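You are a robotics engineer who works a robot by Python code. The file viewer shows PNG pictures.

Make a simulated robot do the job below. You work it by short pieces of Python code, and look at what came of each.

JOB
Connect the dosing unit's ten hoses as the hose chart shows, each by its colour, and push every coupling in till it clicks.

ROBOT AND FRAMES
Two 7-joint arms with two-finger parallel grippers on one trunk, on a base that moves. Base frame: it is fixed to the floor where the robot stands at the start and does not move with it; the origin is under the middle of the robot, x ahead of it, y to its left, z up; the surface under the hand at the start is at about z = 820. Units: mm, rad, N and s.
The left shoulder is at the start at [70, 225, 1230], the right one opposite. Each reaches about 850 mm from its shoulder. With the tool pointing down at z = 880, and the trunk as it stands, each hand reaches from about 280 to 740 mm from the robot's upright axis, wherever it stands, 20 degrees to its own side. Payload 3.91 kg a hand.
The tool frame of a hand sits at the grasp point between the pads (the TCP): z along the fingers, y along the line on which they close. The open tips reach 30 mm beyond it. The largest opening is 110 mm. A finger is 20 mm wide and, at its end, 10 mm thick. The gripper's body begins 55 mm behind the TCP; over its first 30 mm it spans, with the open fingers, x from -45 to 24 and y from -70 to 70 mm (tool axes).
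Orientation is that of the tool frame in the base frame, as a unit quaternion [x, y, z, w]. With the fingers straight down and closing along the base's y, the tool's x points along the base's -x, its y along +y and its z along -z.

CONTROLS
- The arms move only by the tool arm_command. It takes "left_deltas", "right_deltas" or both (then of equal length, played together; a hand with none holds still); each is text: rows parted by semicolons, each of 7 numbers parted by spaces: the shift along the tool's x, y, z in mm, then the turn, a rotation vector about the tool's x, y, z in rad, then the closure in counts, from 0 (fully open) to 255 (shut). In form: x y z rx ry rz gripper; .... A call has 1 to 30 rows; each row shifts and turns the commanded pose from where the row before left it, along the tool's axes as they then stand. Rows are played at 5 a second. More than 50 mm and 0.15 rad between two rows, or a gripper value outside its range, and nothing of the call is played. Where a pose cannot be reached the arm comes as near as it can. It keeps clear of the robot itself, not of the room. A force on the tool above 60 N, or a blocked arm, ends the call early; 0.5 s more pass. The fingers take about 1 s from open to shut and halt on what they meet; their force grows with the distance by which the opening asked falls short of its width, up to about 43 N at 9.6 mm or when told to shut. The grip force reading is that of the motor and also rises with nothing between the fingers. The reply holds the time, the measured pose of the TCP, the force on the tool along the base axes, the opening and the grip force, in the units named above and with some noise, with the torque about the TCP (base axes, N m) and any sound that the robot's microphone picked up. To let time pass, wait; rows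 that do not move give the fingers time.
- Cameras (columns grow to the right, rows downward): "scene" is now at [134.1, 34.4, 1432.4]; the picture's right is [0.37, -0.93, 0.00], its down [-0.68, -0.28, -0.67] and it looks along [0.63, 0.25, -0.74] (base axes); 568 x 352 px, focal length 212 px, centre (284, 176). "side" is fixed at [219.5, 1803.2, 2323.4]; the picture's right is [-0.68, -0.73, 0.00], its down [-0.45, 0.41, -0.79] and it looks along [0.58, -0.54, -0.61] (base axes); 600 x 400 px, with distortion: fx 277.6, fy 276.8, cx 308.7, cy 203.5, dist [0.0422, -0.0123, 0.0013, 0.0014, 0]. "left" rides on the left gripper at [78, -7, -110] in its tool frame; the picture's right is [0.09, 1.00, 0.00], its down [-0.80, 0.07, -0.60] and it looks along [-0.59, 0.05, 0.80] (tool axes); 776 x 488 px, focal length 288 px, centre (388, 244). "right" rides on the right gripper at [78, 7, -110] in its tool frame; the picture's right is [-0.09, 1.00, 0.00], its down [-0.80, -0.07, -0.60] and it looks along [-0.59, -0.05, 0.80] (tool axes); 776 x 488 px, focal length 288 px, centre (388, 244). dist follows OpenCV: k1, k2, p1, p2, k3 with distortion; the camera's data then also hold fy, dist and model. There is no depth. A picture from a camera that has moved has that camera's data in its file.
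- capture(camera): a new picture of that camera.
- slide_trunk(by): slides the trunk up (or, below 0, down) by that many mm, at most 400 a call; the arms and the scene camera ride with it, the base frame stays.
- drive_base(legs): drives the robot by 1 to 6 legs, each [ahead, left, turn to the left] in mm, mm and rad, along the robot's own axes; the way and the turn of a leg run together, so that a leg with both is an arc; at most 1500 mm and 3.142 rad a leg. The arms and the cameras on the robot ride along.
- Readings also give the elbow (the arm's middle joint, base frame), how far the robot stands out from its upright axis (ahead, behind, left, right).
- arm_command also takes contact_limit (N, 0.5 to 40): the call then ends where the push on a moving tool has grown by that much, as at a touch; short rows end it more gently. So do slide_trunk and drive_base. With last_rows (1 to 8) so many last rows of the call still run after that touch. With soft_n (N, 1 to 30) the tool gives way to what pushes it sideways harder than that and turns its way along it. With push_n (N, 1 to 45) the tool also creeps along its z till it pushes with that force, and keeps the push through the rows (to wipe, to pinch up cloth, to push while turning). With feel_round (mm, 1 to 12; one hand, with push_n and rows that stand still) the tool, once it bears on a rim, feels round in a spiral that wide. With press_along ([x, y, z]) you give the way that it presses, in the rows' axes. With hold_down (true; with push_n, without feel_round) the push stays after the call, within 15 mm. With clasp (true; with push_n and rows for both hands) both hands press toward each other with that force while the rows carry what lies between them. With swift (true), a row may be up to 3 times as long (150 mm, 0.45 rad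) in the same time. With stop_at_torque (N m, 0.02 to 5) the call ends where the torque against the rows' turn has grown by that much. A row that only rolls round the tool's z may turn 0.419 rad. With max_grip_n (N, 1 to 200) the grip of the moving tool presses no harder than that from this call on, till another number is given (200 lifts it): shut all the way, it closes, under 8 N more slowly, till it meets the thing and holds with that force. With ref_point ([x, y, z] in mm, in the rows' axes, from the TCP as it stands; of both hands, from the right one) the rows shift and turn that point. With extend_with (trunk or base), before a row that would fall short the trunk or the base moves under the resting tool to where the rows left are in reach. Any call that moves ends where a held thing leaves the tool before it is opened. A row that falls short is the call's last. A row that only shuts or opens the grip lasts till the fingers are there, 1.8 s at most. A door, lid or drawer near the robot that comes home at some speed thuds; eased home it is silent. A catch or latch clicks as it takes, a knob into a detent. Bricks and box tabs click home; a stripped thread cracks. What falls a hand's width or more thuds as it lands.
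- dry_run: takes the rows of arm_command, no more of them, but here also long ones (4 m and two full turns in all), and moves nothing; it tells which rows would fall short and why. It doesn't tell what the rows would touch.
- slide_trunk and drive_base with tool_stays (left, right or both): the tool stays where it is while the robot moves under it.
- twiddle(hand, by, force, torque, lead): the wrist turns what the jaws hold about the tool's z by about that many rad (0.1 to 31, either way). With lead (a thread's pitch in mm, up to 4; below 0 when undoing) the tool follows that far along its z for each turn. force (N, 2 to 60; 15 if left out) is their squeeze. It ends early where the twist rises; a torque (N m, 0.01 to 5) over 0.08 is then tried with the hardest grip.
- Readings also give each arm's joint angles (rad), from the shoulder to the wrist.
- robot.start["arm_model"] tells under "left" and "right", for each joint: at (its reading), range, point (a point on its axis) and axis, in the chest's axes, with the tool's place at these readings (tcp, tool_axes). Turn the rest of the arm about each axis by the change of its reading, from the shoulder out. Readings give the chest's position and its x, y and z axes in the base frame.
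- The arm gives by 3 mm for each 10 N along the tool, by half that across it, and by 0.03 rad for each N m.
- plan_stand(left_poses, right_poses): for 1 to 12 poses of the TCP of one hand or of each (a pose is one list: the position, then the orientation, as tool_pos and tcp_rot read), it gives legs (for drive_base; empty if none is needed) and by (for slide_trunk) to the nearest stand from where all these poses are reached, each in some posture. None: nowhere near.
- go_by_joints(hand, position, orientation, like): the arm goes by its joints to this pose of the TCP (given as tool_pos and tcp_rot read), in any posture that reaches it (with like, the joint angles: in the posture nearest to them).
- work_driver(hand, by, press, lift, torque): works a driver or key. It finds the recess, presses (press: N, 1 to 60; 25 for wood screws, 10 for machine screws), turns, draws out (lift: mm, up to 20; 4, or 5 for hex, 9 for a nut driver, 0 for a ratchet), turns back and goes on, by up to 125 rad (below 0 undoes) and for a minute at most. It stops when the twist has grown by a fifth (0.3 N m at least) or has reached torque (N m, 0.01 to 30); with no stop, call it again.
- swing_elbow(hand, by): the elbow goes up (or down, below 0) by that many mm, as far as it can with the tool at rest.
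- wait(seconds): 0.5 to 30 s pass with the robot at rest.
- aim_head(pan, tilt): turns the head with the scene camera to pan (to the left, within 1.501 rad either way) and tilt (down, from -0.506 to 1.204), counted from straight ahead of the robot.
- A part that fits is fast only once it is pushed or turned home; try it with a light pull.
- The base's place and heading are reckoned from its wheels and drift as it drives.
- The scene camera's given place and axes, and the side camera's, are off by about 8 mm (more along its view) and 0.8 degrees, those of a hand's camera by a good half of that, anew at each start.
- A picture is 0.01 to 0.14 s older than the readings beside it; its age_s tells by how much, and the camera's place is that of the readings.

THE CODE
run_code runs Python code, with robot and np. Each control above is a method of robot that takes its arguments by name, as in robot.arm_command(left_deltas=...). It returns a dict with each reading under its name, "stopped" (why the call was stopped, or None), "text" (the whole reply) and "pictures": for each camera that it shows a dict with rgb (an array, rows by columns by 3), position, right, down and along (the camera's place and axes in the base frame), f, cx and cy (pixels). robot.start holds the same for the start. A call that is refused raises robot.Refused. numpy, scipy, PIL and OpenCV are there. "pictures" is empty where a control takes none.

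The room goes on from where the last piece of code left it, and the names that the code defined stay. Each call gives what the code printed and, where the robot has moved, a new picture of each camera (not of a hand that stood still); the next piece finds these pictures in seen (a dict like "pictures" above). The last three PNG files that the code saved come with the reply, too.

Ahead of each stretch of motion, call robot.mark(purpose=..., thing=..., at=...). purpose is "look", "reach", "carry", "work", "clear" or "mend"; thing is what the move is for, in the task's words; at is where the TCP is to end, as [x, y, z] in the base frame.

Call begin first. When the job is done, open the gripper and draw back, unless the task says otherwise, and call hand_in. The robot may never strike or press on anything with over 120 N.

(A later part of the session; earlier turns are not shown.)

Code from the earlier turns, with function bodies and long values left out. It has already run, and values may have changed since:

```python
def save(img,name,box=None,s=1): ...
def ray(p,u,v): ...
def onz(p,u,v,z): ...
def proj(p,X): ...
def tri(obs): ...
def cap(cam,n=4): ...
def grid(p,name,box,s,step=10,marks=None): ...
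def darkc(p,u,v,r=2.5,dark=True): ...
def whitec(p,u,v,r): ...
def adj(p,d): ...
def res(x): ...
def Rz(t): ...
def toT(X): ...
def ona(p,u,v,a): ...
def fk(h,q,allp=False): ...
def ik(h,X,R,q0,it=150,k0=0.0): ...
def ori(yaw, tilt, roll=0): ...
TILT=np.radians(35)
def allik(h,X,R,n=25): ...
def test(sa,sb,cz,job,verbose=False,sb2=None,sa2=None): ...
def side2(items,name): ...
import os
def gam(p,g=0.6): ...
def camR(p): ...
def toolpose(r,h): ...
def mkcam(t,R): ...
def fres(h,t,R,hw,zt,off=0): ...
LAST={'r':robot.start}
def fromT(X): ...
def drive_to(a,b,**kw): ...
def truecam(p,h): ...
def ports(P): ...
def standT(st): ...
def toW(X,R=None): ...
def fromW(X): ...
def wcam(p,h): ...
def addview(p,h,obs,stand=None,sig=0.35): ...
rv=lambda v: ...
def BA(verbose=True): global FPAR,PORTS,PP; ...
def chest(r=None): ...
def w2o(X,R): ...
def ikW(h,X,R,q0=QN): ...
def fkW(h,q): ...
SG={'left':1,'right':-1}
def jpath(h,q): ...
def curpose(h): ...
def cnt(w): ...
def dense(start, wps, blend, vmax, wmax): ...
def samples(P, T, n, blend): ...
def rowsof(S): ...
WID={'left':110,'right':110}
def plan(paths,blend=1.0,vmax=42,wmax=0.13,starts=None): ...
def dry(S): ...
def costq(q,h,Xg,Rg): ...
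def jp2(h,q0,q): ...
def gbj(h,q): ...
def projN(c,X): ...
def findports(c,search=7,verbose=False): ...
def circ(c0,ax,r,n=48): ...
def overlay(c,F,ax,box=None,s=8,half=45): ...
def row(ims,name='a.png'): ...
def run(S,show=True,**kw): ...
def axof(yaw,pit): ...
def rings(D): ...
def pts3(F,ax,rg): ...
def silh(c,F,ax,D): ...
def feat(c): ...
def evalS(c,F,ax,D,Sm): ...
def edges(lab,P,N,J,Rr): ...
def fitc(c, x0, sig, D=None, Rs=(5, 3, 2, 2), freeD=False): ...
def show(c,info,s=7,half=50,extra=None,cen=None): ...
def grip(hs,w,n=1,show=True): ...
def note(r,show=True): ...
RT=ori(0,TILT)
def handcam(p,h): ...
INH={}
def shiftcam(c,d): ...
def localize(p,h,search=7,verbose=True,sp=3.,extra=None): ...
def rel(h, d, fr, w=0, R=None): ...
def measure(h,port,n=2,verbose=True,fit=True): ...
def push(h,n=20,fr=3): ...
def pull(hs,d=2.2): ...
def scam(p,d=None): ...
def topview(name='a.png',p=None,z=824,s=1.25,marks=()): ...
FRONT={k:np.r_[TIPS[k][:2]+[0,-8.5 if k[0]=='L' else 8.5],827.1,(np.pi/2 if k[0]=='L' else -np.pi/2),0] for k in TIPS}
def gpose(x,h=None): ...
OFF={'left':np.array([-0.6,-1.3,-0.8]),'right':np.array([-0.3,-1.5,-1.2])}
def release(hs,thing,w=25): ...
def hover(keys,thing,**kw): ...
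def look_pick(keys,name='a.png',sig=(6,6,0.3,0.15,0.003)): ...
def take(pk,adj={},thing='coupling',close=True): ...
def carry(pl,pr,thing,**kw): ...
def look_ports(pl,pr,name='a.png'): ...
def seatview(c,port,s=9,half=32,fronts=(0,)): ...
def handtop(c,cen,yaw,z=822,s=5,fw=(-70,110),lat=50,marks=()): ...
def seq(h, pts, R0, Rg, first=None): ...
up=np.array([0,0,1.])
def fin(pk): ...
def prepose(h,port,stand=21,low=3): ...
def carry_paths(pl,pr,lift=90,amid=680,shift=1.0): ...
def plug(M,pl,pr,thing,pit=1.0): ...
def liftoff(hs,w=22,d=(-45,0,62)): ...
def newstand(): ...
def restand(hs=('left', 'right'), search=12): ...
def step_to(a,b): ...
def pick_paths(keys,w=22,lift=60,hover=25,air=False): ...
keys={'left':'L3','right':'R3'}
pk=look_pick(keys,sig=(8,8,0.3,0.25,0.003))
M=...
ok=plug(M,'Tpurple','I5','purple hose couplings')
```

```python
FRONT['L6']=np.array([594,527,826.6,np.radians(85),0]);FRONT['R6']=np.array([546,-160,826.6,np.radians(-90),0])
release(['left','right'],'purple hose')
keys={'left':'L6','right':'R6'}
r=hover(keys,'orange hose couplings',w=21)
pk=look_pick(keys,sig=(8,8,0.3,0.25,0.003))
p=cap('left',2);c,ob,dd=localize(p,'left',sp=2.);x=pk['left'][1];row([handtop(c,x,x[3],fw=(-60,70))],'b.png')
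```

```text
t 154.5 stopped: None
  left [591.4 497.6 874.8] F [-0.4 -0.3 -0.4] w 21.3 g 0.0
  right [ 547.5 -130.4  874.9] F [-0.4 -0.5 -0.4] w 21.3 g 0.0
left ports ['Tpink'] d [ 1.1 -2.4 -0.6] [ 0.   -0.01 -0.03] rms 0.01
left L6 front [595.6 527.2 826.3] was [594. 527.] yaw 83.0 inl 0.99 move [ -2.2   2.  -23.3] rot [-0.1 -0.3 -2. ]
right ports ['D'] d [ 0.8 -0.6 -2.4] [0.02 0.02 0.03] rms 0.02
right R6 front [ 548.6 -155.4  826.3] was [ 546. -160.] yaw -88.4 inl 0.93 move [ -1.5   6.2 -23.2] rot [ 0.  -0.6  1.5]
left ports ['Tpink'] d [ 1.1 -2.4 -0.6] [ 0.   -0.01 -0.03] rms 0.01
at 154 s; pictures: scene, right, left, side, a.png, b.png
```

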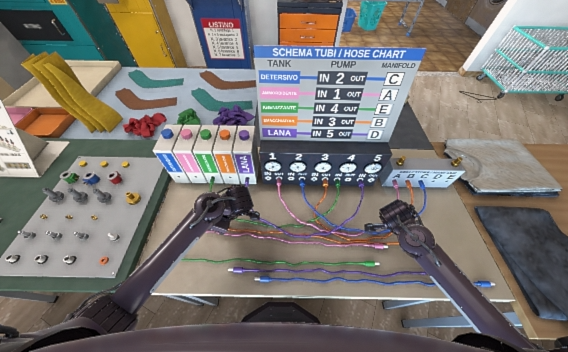

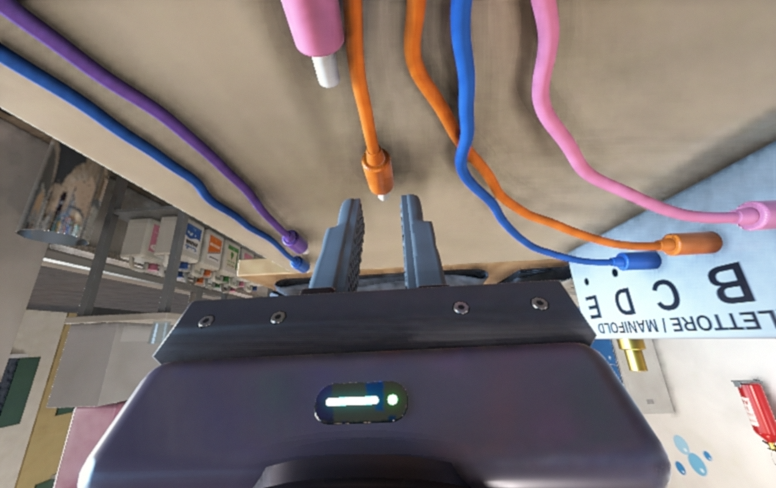

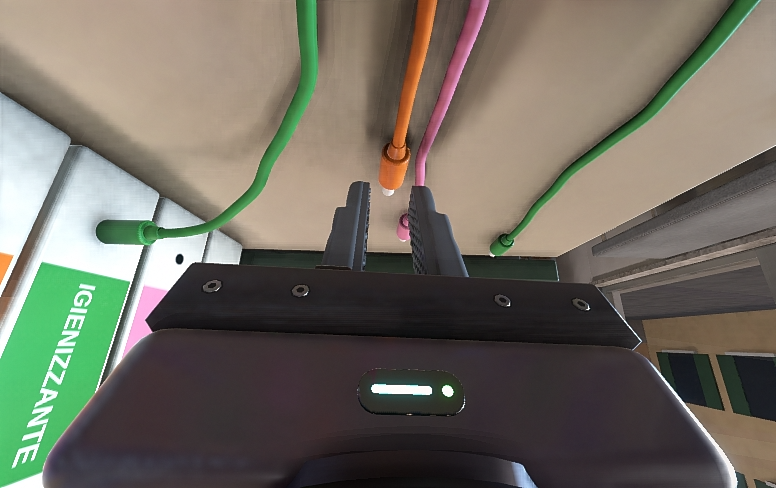

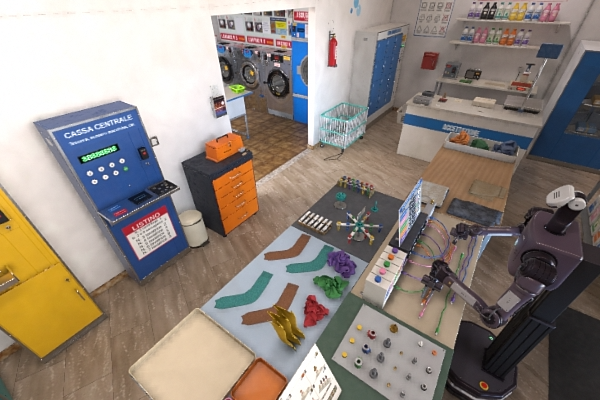

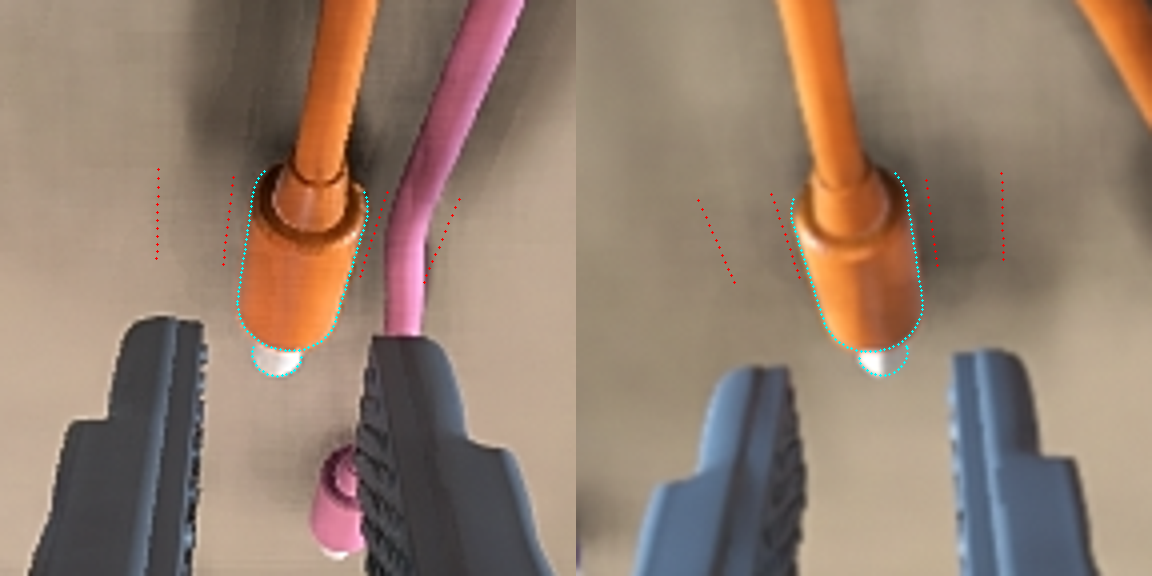

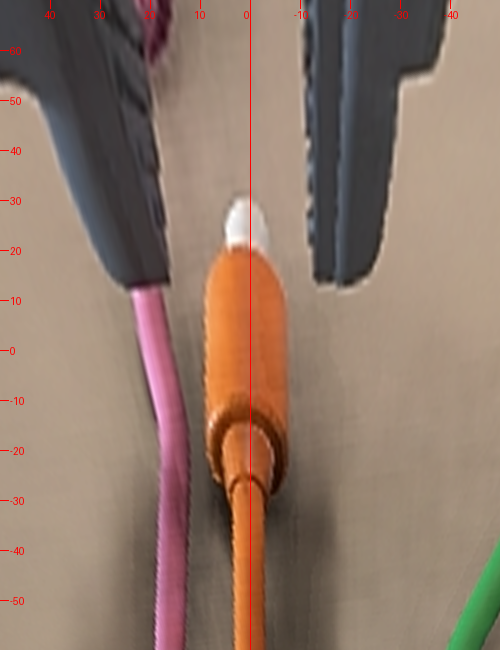

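```python
def side_take(pk,hs,fwd,lat0,wopen,lat1,wend=24,adj={}):
    # hs: hand that must push a neighbour aside; goes down fwd mm ahead of the grasp at lateral lat0
    d,x,R=pk[hs];ax=axof(x[3],0);sd=np.cross([0,0,1.],ax);Rg=ori(x[3],TILT);w=WID[hs]
    A=d+fwd*ax+lat0*sd;hz=A*[1,1,0];top=hz+(A[2]+19)*up
    S1={hs:seq(hs,[(0*up,w,0),(top*[.3,.3,0],w,.3),(top*[.8,.8,.4],w,.8),(top,w,1)],R,Rg)}
    S2={hs:seq(hs,[(top+(A-top)*f,w,1) for f in (0,.26,.52,.75,.92,1)],R,Rg)}
    for h in pk:
        if h!=hs:
            e,y,Q=pk[h];e=e+np.array(adj.get(h,[0,0,0]));Qg=ori(y[3],TILT);t=e+19*up
            S1[h]=seq(h,[(t*f,WID[h],f) for f in (0,.3,.8,1)],Q,Qg);S2[h]=seq(h,[(t+(e-t)*f,WID[h],1) for f in (0,.26,.52,.75,.92,1)],Q,Qg)
    run(S1,False);r=run(S2,False,contact_limit=5)
    if r['stopped']: note(r);return False
    B=d+fwd*ax+lat1*sd
    r=run({hs:seq(hs,[(A,w,1),((A+B)/2,wopen,1),(B,wopen,1),(B,wopen,1),(B,wopen,1)],R,Rg)},False)
    r=run({hs:seq(hs,[(B+(d-B)*f,wend if f else wopen,1) for f in np.linspace(0,1,8)],R,Rg)},False,contact_limit=5)
    if r['stopped']: note(r);return False
    p=cap(hs,2);c,ob,dd=localize(p,hs,sp=2.);x3,info=fitc(c,x,np.array([3,3,.3,.1,.003]));err=gpose(x3)[0]-c['tool'][0];print('left over',err,info['inl'])
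    show(c,info,5,60).save('b.png');pk[hs]=(err,x3,R)
    return np.linalg.norm(err)<3.2
ok=side_take(pk,'left',35.5,-4.3,38,-1);print(ok)
```

```text
NO PORTS left
left over [ 4.37  2.11 -1.74] 0.5106382978723404
False
at 160 s; pictures: scene, right, left, side, b.png
```

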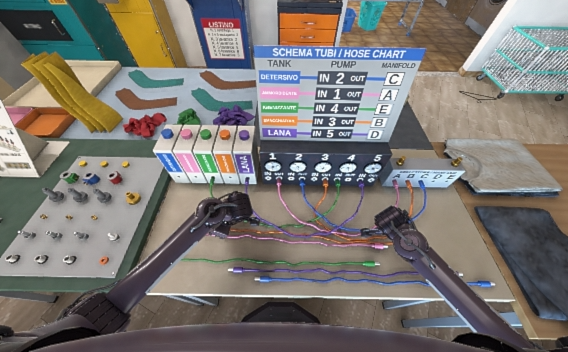

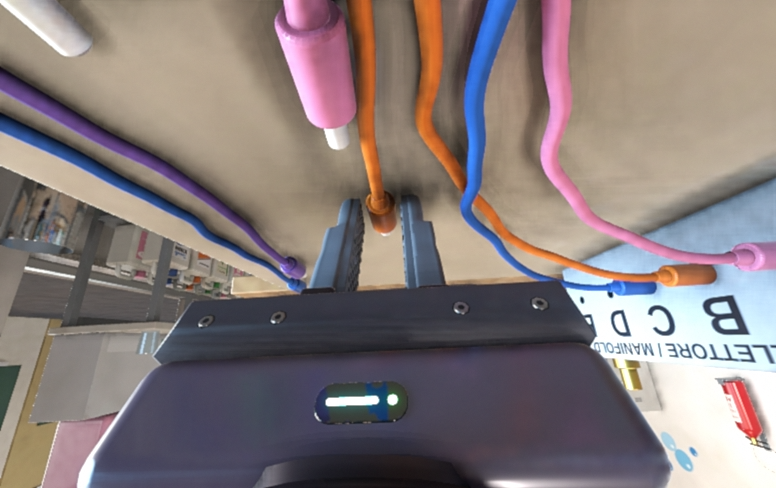

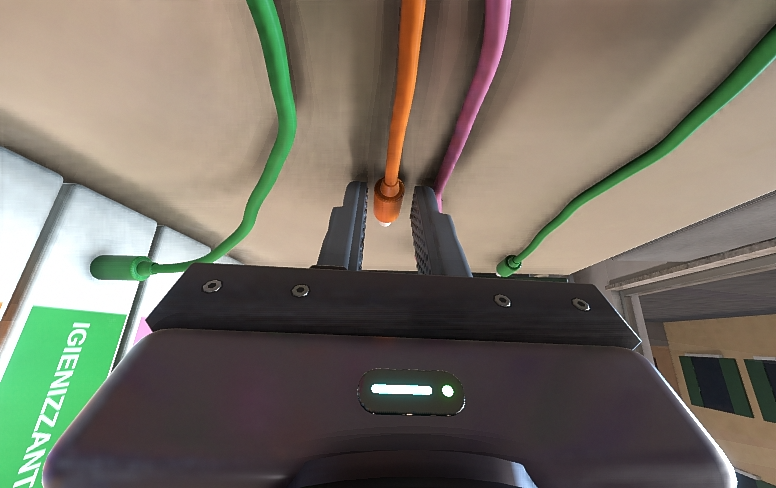

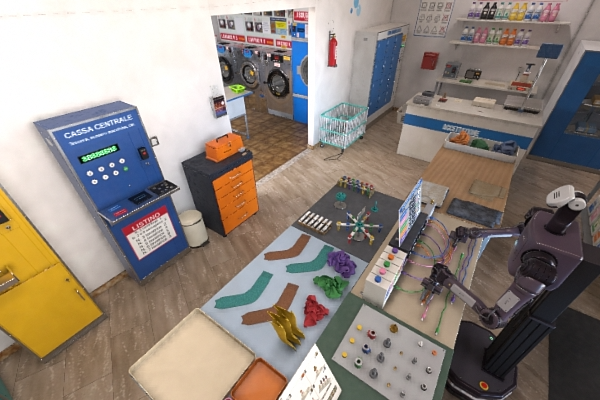

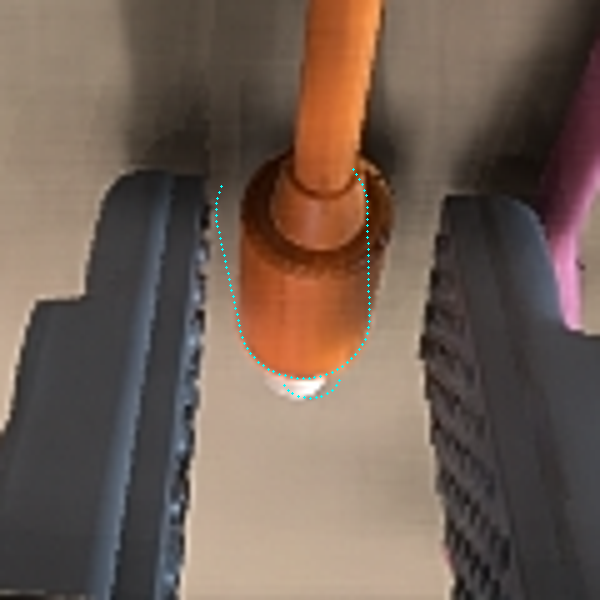

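```python
def fin(pk,ax0=None):
    ims=[];r=grip(list(pk),0)
    for h in pk:
        p=cap(h,2);c,ob,d=localize(p,h,sp=2.,verbose=False);X,R=c['tool'];x=pk[h][1];Rh=R@RT.T
        F=Rh.T@(x[:3]-X);INH[h]=np.r_[0.6*np.clip(F[0],28,33)+0.4*30.7,0,0.5*F[2]+0.5*-23.8,0,-np.arcsin(Rh[2,0])];x0=INH[h].copy()
        hc=handcam(p,h);y,info=fitc(hc,INH[h],[0.7,1,1.5,0.02,0.02]);INH[h]=y
        print(h,'tcp',X.round(1),'expected',F.round(1),np.degrees(x0[4]).round(1),'fit',y[:3].round(1),np.degrees(y[3:]).round(1),round(info['inl'],2));ims.append(show(hc,info,5,46,cen=(386,215)))
    row(ims,'c.png');return all(13<LAST['r'][h+'_width']<15.5 for h in pk)
def carry_paths(pl,pr,lift=90,amid=680,shift=1.0,back=0):
    paths={};cp={h:curpose(h) for h in ['left','right']};E={'left':prepose('left',pl),'right':prepose('right',pr)}
    db=shift*((E['left'][1]+E['right'][1])-(cp['left'][0][1]+cp['right'][0][1]))/2
    for h in cp:
        X,R=cp[h];ax=(R@RT.T)[:,0];yaw=np.arctan2(ax[1],ax[0]);e=E[h]
        p1=X+[4-back,-SG[h]*2,45];p1b=np.array([X[0]+(0.3*(amid-X[0]) if not back else -back*0.6),X[1]+0.3*db-SG[h]*5,X[2]+lift])
        p2=np.array([amid,X[1]+db-SG[h]*10,X[2]+lift-12])
        p3=np.array([(amid+e[0])/2-4,(p2[1]+e[1])/2,e[2]+30]);p4=e+[-8,0.06*(p2[1]-e[1]),18]
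        paths[h]=[(p1,ori(yaw*0.98,TILT),0,0.8),(p1b,ori(yaw*0.92,TILT),0),(p2,ori(yaw*0.85,TILT),0),(p3,ori(yaw*0.42,TILT),0),(p4,ori(yaw*0.04,TILT),0),(e,ori(0,TILT),0,0.6)]
    return paths
pk['left']=(0,np.array([595.6,527.2,826.3,np.radians(83),0]),None)
if fin(pk):
    M=carry('Torange','I3','orange hose to tank SMACCHIATORE and pump 3 IN',lift=100,back=22)
    topview('b.png',z=827)
```

```text
t 160.4 stopped: None
  > left_mean force: [0.11, -0.16, 0.15]
  > right_mean force: [0.07, 0.0, -0.02]
  left [588.5 498.6 852.6] F [-0.2  0.2  0.4] w 14.2 g 43.2
  right [ 545.8 -123.7  852.4] F [ 0.   0.2 -0.4] w 14.2 g 42.8
NO PORTS left
left tcp [588.2 495.9 851.9] expected [ 32.   -3.4 -25.6] 0.0 fit [ 32.2   0.4 -25. ] [ 0.5 -0. ] 0.73
NO PORTS right
right tcp [ 546.5 -123.3  848.9] expected [ 32.2   0.9 -22.5] 0.1 fit [ 32.   -0.6 -24.6] [-0.8  0.5] 0.66
t 165.5 stopped: None
  left [707.7 478.6 884.8] F [ 0.5  0.7 -0.6] w 14.2 g 42.7
  right [708.3 152.6 884.8] F [ 0.4 -0.6  0. ] w 14.2 g 43.0
left ports ['Tblue', 'Tpink', 'Torange', 'I1', 'I2'] d [-0.3 -2.  -0.5] [-0.01 -0.   -0.09] rms 0.09
  left Torange inhand [ 33.3   0.5 -25.5] [0.9 0.1] inl 0.79 tip-port [-20.8   2.6  -4.8] axis [1.   0.02 0.  ]
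right ports ['I1', 'I2', 'I3', 'O4', 'O5'] d [ 0.2 -0.9 -1.4] [-0.09  0.   -0.02] rms 0.15
  right I3 inhand [ 32.6  -0.5 -24.9] [-1.5 -0.7] inl 0.65 tip-port [-21.8  -2.9  -3.2] axis [ 1.   -0.03 -0.01]
at 166 s; pictures: scene, right, left, side, c.png, a.png, b.png
```

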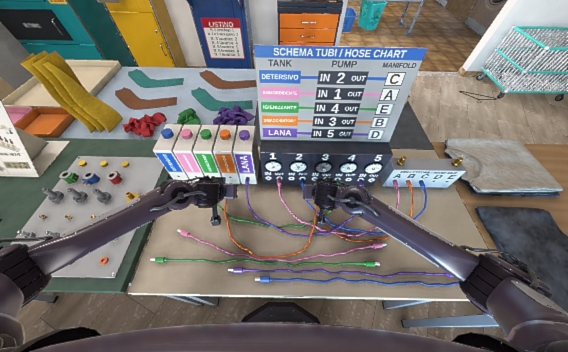

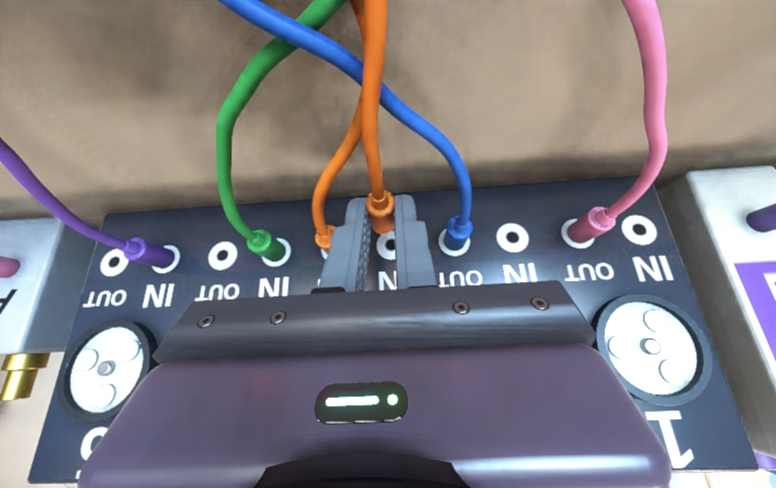

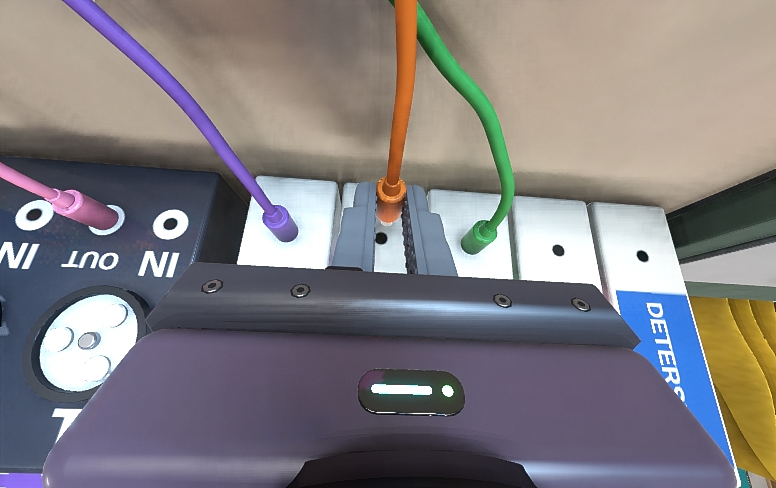

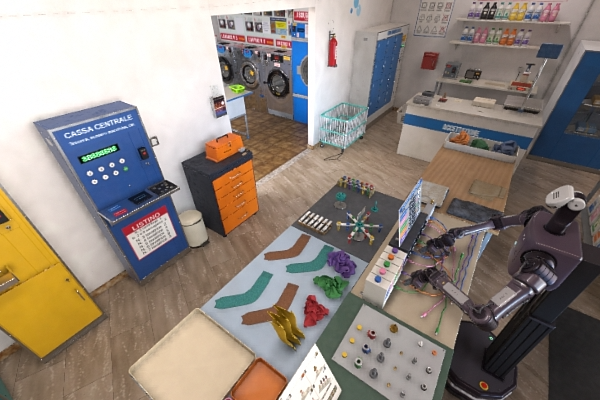

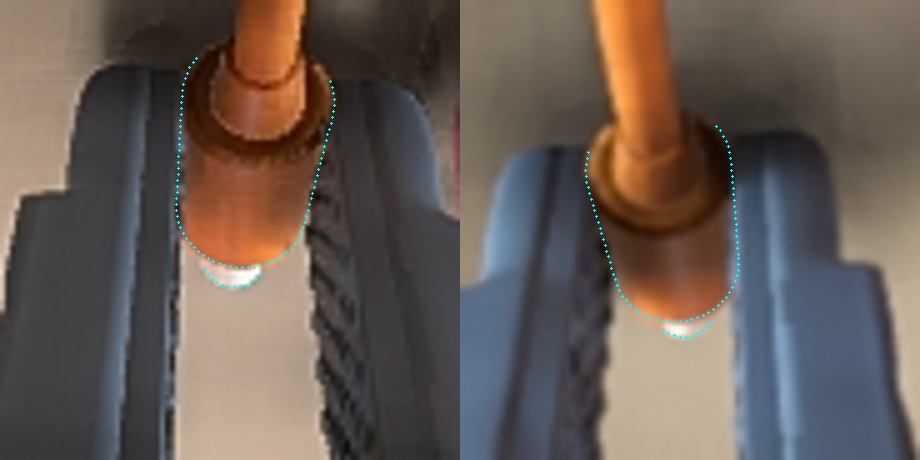

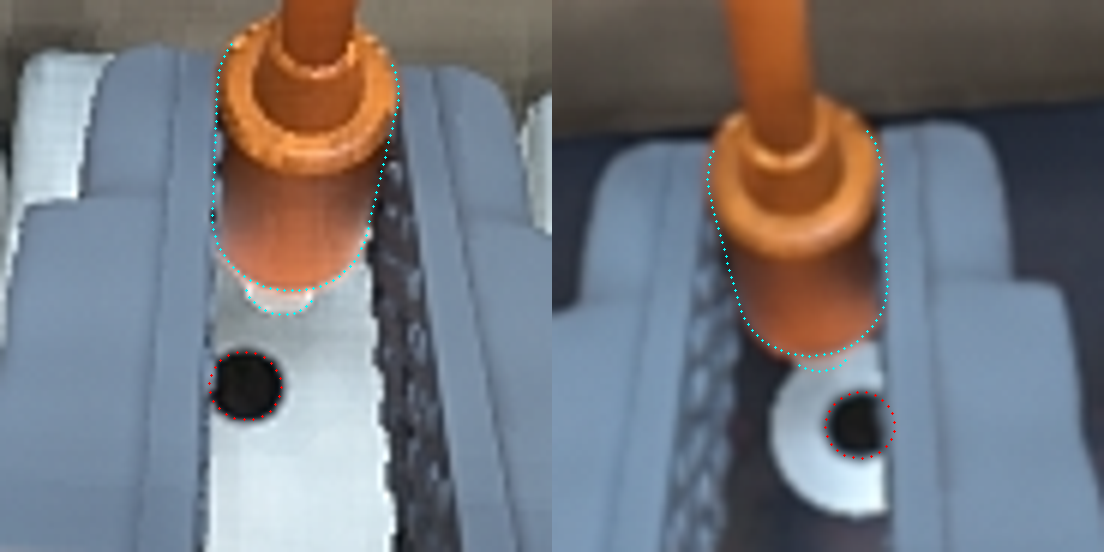

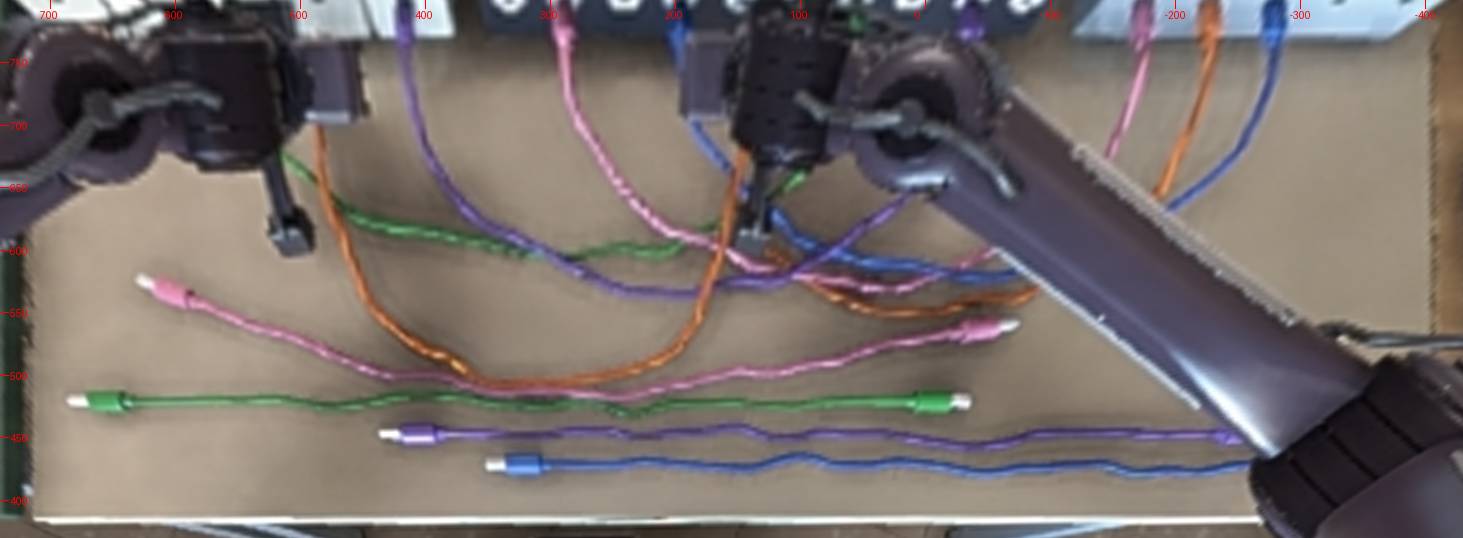

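```python
ok=plug(M,'Torange','I3','orange hose couplings');print(ok)
topview(z=829);
```

```text
left Torange inhand [ 33.4   0.4 -25.5] [0.8 0.3] inl 0.8 tip-port [-3.3  0.2 -0.1] axis [1.   0.01 0.02]
    170.7 ['the left tool went since the first touch: [15.2, 3.7, 2.1]', 'heard: snap'] stopped in row 2 (left hand): it sank and bears again, or is held from two 
  right I3 inhand [ 33.   -0.4 -25.1] [-0.8  0.5] inl 0.77 tip-port [-2.4  0.2  0.1] axis [ 1.   -0.01  0.03]
    174.7 ['the right tool went since the first touch: [10.9, 2.8, 2.0]', 'heard: snap'] stopped in row 2 (right hand): it sank and bears again, or is held from two
  left Torange inhand [ 33.4   0.4 -25.5] [0.8 0.3] inl 0 tip-port [14.3  0.3  0.1] axis [ 1.    0.01 -0.02]
PULL left 5.2 5.4 depth 14.3
  right I3 inhand [ 33.   -0.4 -25.1] [-0.8  0.5] inl 0 tip-port [13.6 -0.1  0.6] axis [ 1.   -0.01 -0.01]
PULL right 5.5 6.3 depth 13.6
True
at 176 s; pictures: scene, right, left, side, a.png
```

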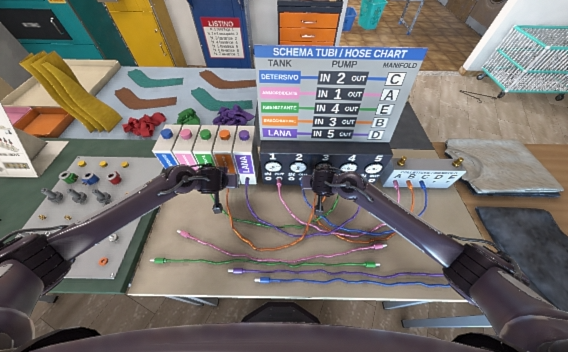

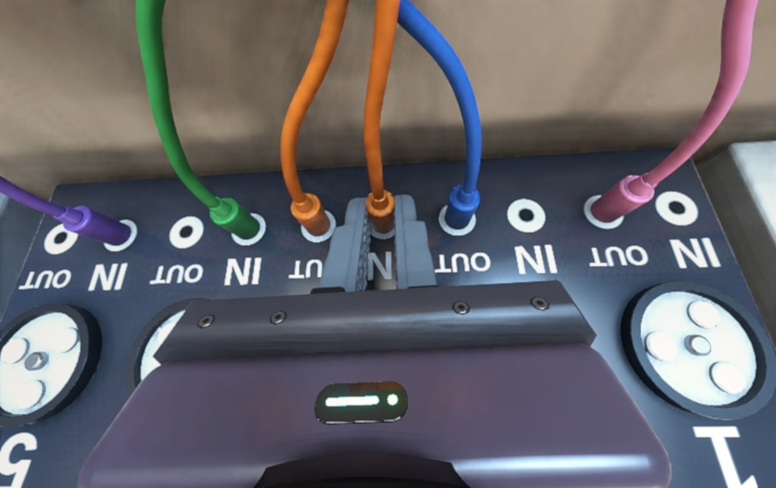

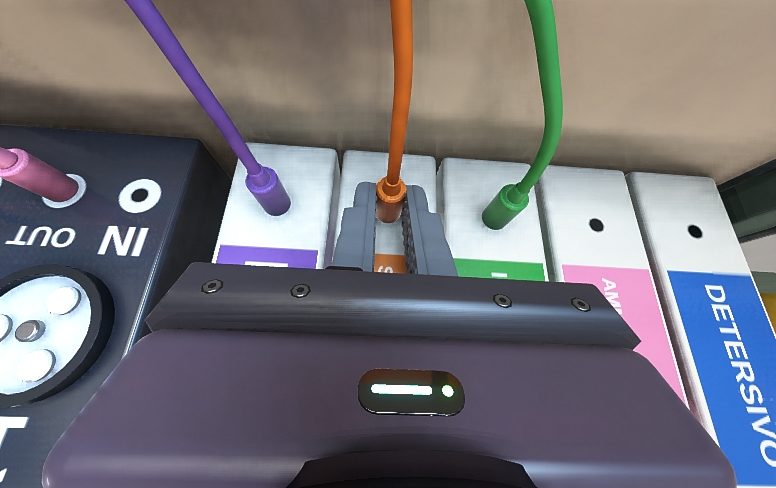

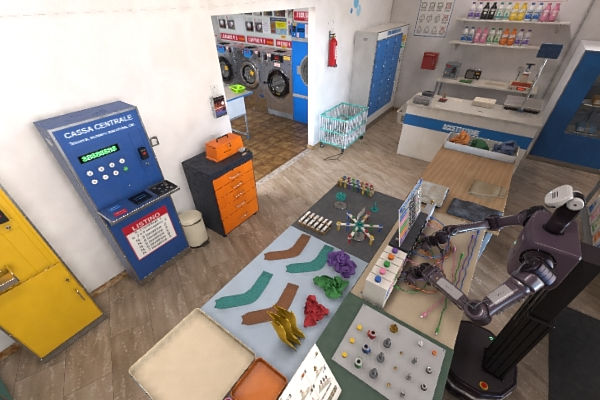

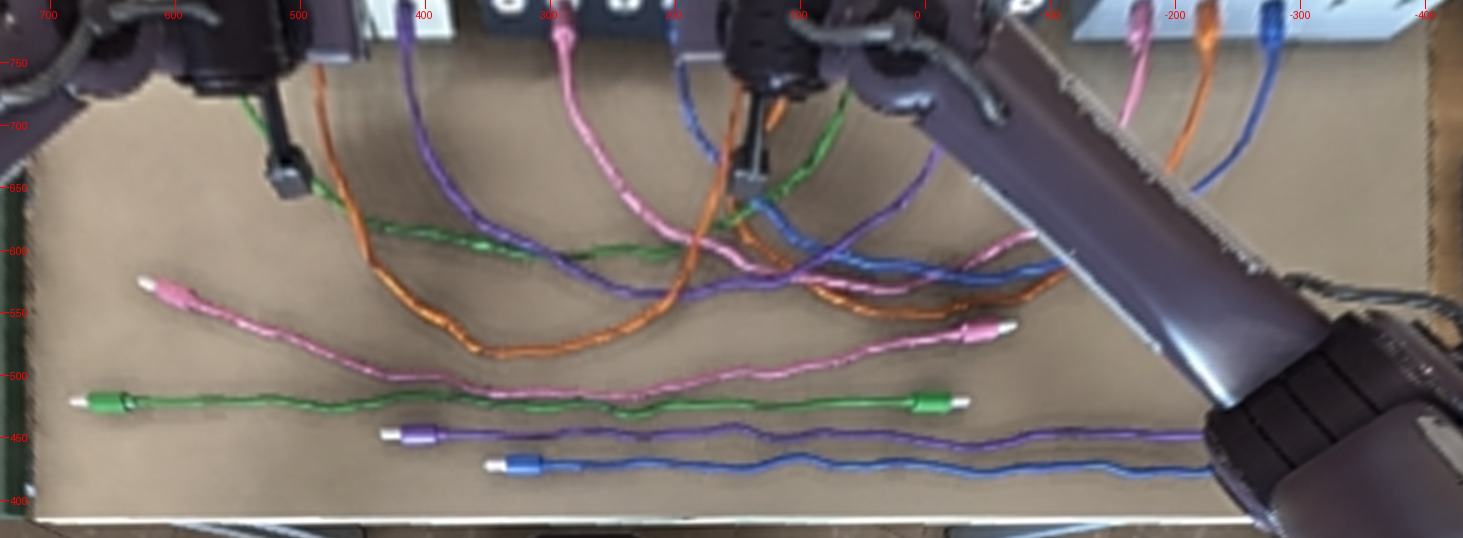

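```python
FRONT['L5']=np.array([571,610,826.6,np.radians(68),0]);FRONT['R5']=np.array([540,-54,826.6,np.radians(-82),0])
release(['left','right'],'orange hose')
keys={'left':'L5','right':'R5'}
r=hover(keys,'pink hose couplings',w=21)
pk=look_pick(keys,sig=(8,8,0.3,0.25,0.003))
p=cap('right',2);c,ob,dd=localize(p,'right',sp=2.);x=pk['right'][1];row([handtop(c,x,x[3],fw=(-60,70))],'b.png')
```

```text
t 181.3 stopped: None
  left [557.5 584.1 873.2] F [-0.2  0.1 -0.7] w 21.0 g 0.1
  right [535.1 -23.8 872.9] F [-0.5  0.   0.6] w 21.1 g 0.1
code19:22: RuntimeWarning: divide by zero encountered in divide
  w=np.clip(((hi+lo)/2-im)/(0.5*(hi-lo))+0.5,0,1)*(r2<7)
code19:22: RuntimeWarning: invalid value encountered in divide
  w=np.clip(((hi+lo)/2-im)/(0.5*(hi-lo))+0.5,0,1)*(r2<7)
left ports ['Tpink'] d [-0.2 -2.4 -1.3] [-0.    0.01 -0.02] rms 0.01
left L5 front [570.6 610.4 826.7] was [571. 610.] yaw 68.0 inl 0.96 move [  0.9   2.4 -21.5] rot [ 0.2  0.4 -0.1]
right ports ['O5'] d [ 0.6  0.2 -1.7] [0.   0.01 0.03] rms 0.01
right R5 front [540.6 -53.6 826.6] was [540. -54.] yaw -81.0 inl 0.98 move [ -0.9  -0.5 -21.5] rot [-0.3 -0.3  0.8]
right ports ['O5'] d [ 0.6  0.2 -1.7] [0.   0.01 0.03] rms 0.01
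at 181 s; pictures: scene, right, left, side, a.png, b.png
```

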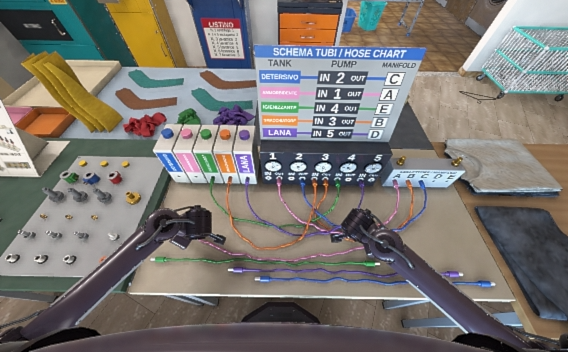

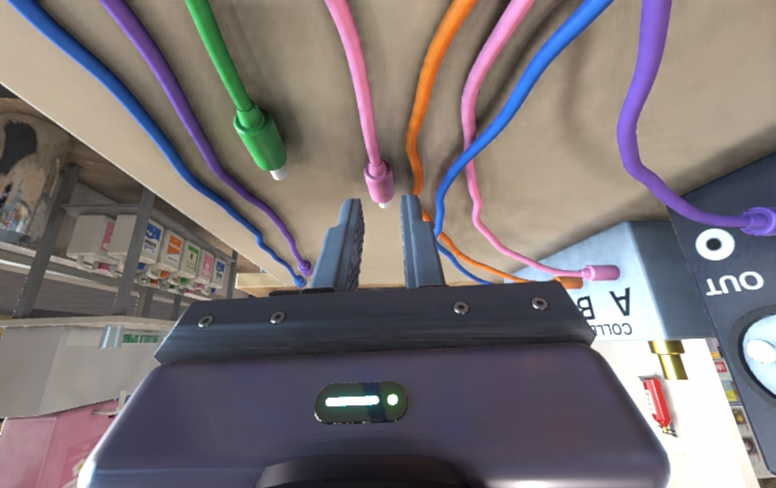

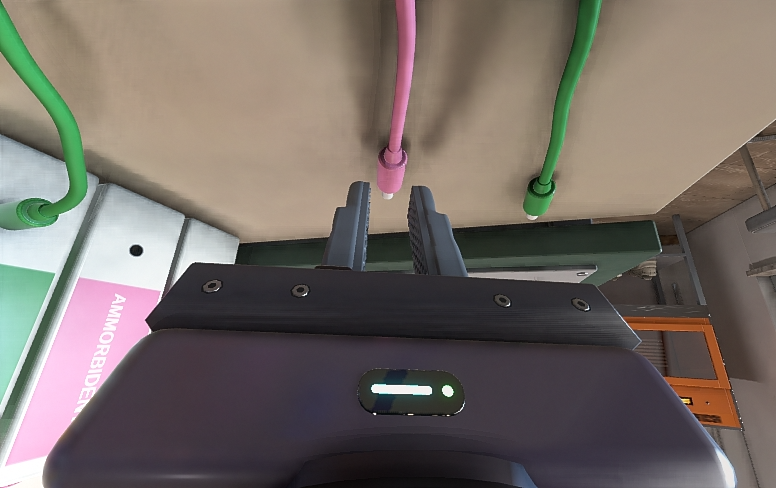

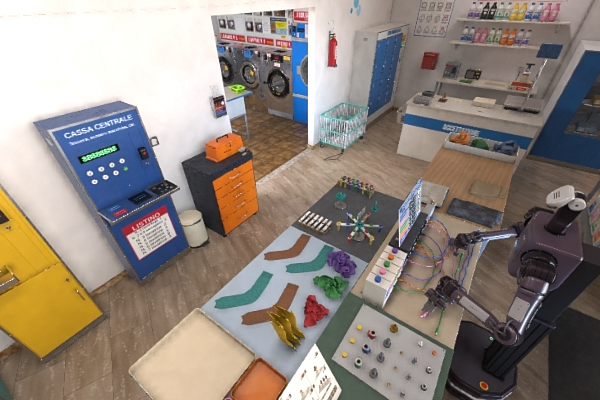

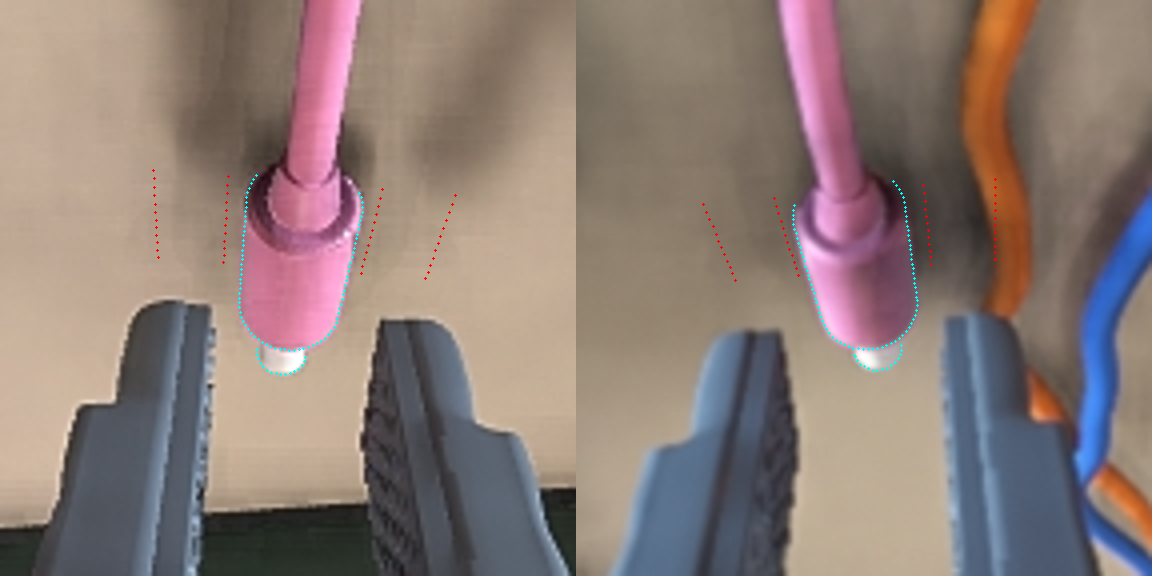

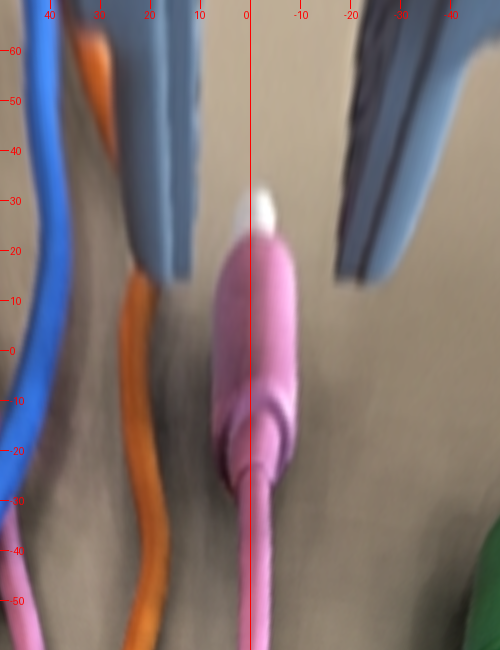

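```python
def side_take(pk,hs,fwd,lat0,wopen=None,lat1=0,wend=24,adj={}):
    d,x,R=pk[hs];ax=axof(x[3],0);sd=np.cross([0,0,1.],ax);Rg=ori(x[3],TILT);w=WID[hs]
    A=d+fwd*ax+lat0*sd;hz=A*[1,1,0];top=hz+(A[2]+19)*up
    S1={hs:seq(hs,[(0*up,w,0),(top*[.3,.3,0],w,.3),(top*[.8,.8,.4],w,.8),(top,w,1)],R,Rg)}
    S2={hs:seq(hs,[(top+(A-top)*f,w,1) for f in (0,.26,.52,.75,.92,1)],R,Rg)}
    for h in pk:
        if h!=hs:
            e,y,Q=pk[h];e=e+np.array(adj.get(h,[0,0,0]));Qg=ori(y[3],TILT);t=e+19*up
            S1[h]=seq(h,[(t*f,WID[h],f) for f in (0,.3,.8,1)],Q,Qg);S2[h]=seq(h,[(t+(e-t)*f,WID[h],1) for f in (0,.26,.52,.75,.92,1)],Q,Qg)
    r=run({h:S1[h]+S2[h][1:] for h in pk},False,contact_limit=5)
    if r['stopped']: note(r);return False
    B=A
    if wopen:
        B=d+fwd*ax+lat1*sd
        r=run({hs:seq(hs,[(A,w,1),((A+B)/2,wopen,1),(B,wopen,1),(B,wopen,1),(B,wopen,1)],R,Rg)},False)
    else: wend=wopen=w
    r=run({hs:seq(hs,[(B+(d-B)*f,wend if f else wopen,1) for f in np.linspace(0,1,2+int(fwd/5))],R,Rg)},False,contact_limit=5)
    if r['stopped']: note(r);return False
    p=cap(hs,2);hc=handcam(p,hs);y,info=fitc(hc,[30.5,0,-23.5,0,0],np.array([3,3,1,.04,.005]));print('in jaws',y[:3],info['inl']);show(hc,info,4,60).save('b.png')
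    return info['inl']>0.6 and abs(y[0]-30.5)<4
ok=side_take(pk,'right',16,-1.5);print(ok)
if ok: print(fin(pk))
```

```text
in jaws [ 31.84  -0.42 -26.02] 0.8372093023255814
True
t 185.5 stopped: None
  > left_mean force: [-0.45, -0.1, 0.02]
  > right_mean force: [0.05, -0.18, -0.2]
  left [559.3 584.8 851.9] F [-0.2 -0.1 -0.4] w 14.2 g 42.7
  right [535.8 -23.9 853.2] F [-0.2  0.3  0.1] w 14.1 g 43.5
left tcp [561.6 582.1 849.9] expected [ 29.8   2.2 -23.1] 0.4 fit [ 30.4  -0.1 -23.9] [-0.2  0.2] 0.67
right tcp [535.4 -23.  851.3] expected [ 30.9   0.5 -24.9] -0.4 fit [ 31.2  -0.5 -25.3] [-0.8 -1. ] 0.61
True
at 186 s; pictures: scene, right, left, side, b.png, c.png
```

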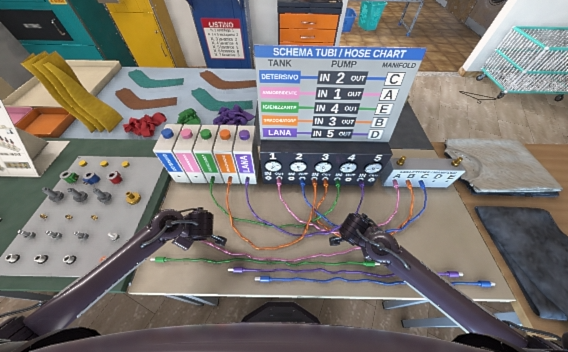

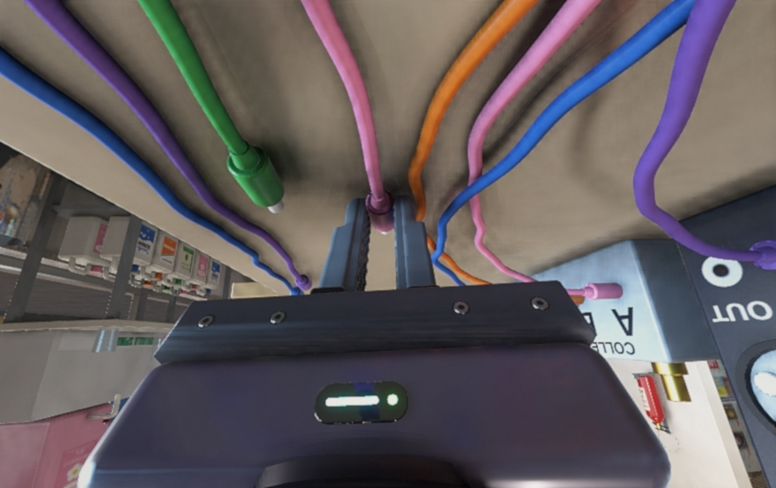

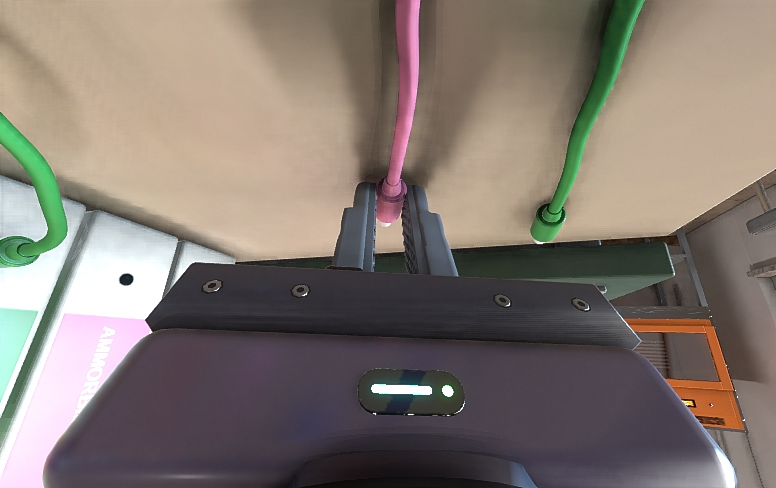

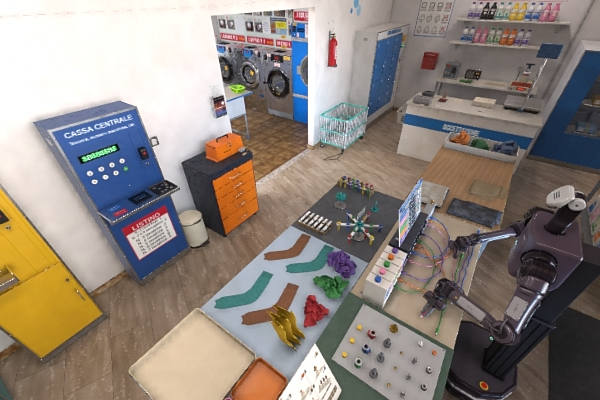

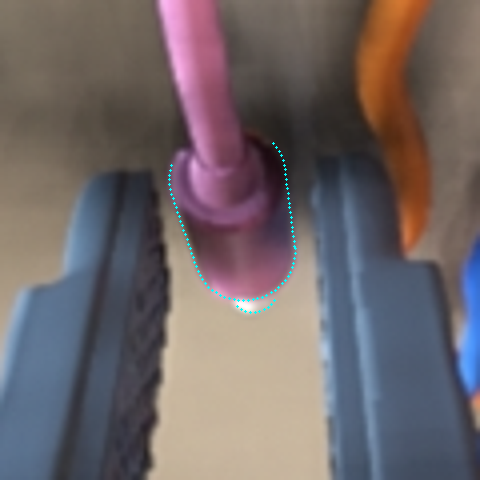

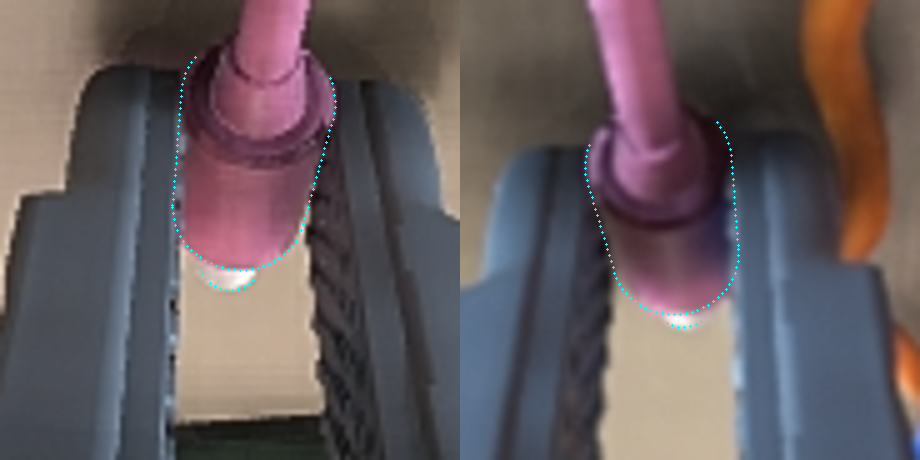

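```python
def carry_paths(pl,pr,lift=90,amid=680,shift=1.0,back=0,h3=30,y1=0.92,y2=0.85):
    paths={};cp={h:curpose(h) for h in ['left','right']};E={'left':prepose('left',pl),'right':prepose('right',pr)}
    db=shift*((E['left'][1]+E['right'][1])-(cp['left'][0][1]+cp['right'][0][1]))/2
    for h in cp:
        X,R=cp[h];ax=(R@RT.T)[:,0];yaw=np.arctan2(ax[1],ax[0]);e=E[h]
        p1=X+[4-back,-SG[h]*2,45];p1b=np.array([X[0]+(0.3*(amid-X[0]) if not back else -back*0.6),X[1]+0.3*db-SG[h]*5,X[2]+lift])
        p2=np.array([amid,X[1]+db-SG[h]*10,X[2]+lift-12])
        p3=np.array([(amid+e[0])/2-4,(p2[1]+e[1])/2,e[2]+h3]);p4=e+[-8,0.06*(p2[1]-e[1]),h3*0.7]
        paths[h]=[(p1,ori(yaw*0.98,TILT),0,0.8),(p1b,ori(yaw*y1,TILT),0),(p2,ori(yaw*y2,TILT),0),(p3,ori(yaw*0.42,TILT),0),(p4,ori(yaw*0.04,TILT),0),(e,ori(0,TILT),0,0.6)]
    return paths
M=carry('Tpink','I1','pink hose to tank AMMORBIDENTE and pump 1 IN',lift=120,shift=0.3,h3=65,amid=670)
topview('b.png',z=827);
```

```text
t 189.8 stopped: None
  left [707.6 608.5 883.9] F [-0.5 -1.2  0.1] w 14.1 g 43.0
  right [709.9 332.  887.5] F [ 0.4 -1.3 -1. ] w 14.1 g 42.2
left ports ['Tblue', 'Tpink'] d [-1.  -1.1 -1.4] [-0.05  0.    0.02] rms 0.08
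  left Tpink inhand [ 31.1  -0.  -24.3] [-0.1  0.4] inl 0.78 tip-port [-21.7   1.5  -3.3] axis [ 1.   -0.    0.01]
right ports ['I1', 'I2'] d [ 0.9 -2.1 -1.3] [ 0.03 -0.   -0.01] rms 0.04
  right I1 inhand [ 31.9  -0.3 -25.4] [-0.8  0.4] inl 0.71 tip-port [-21.7   1.5  -1.9] axis [ 1.   -0.01  0.01]
at 190 s; pictures: scene, right, left, side, a.png, b.png
```

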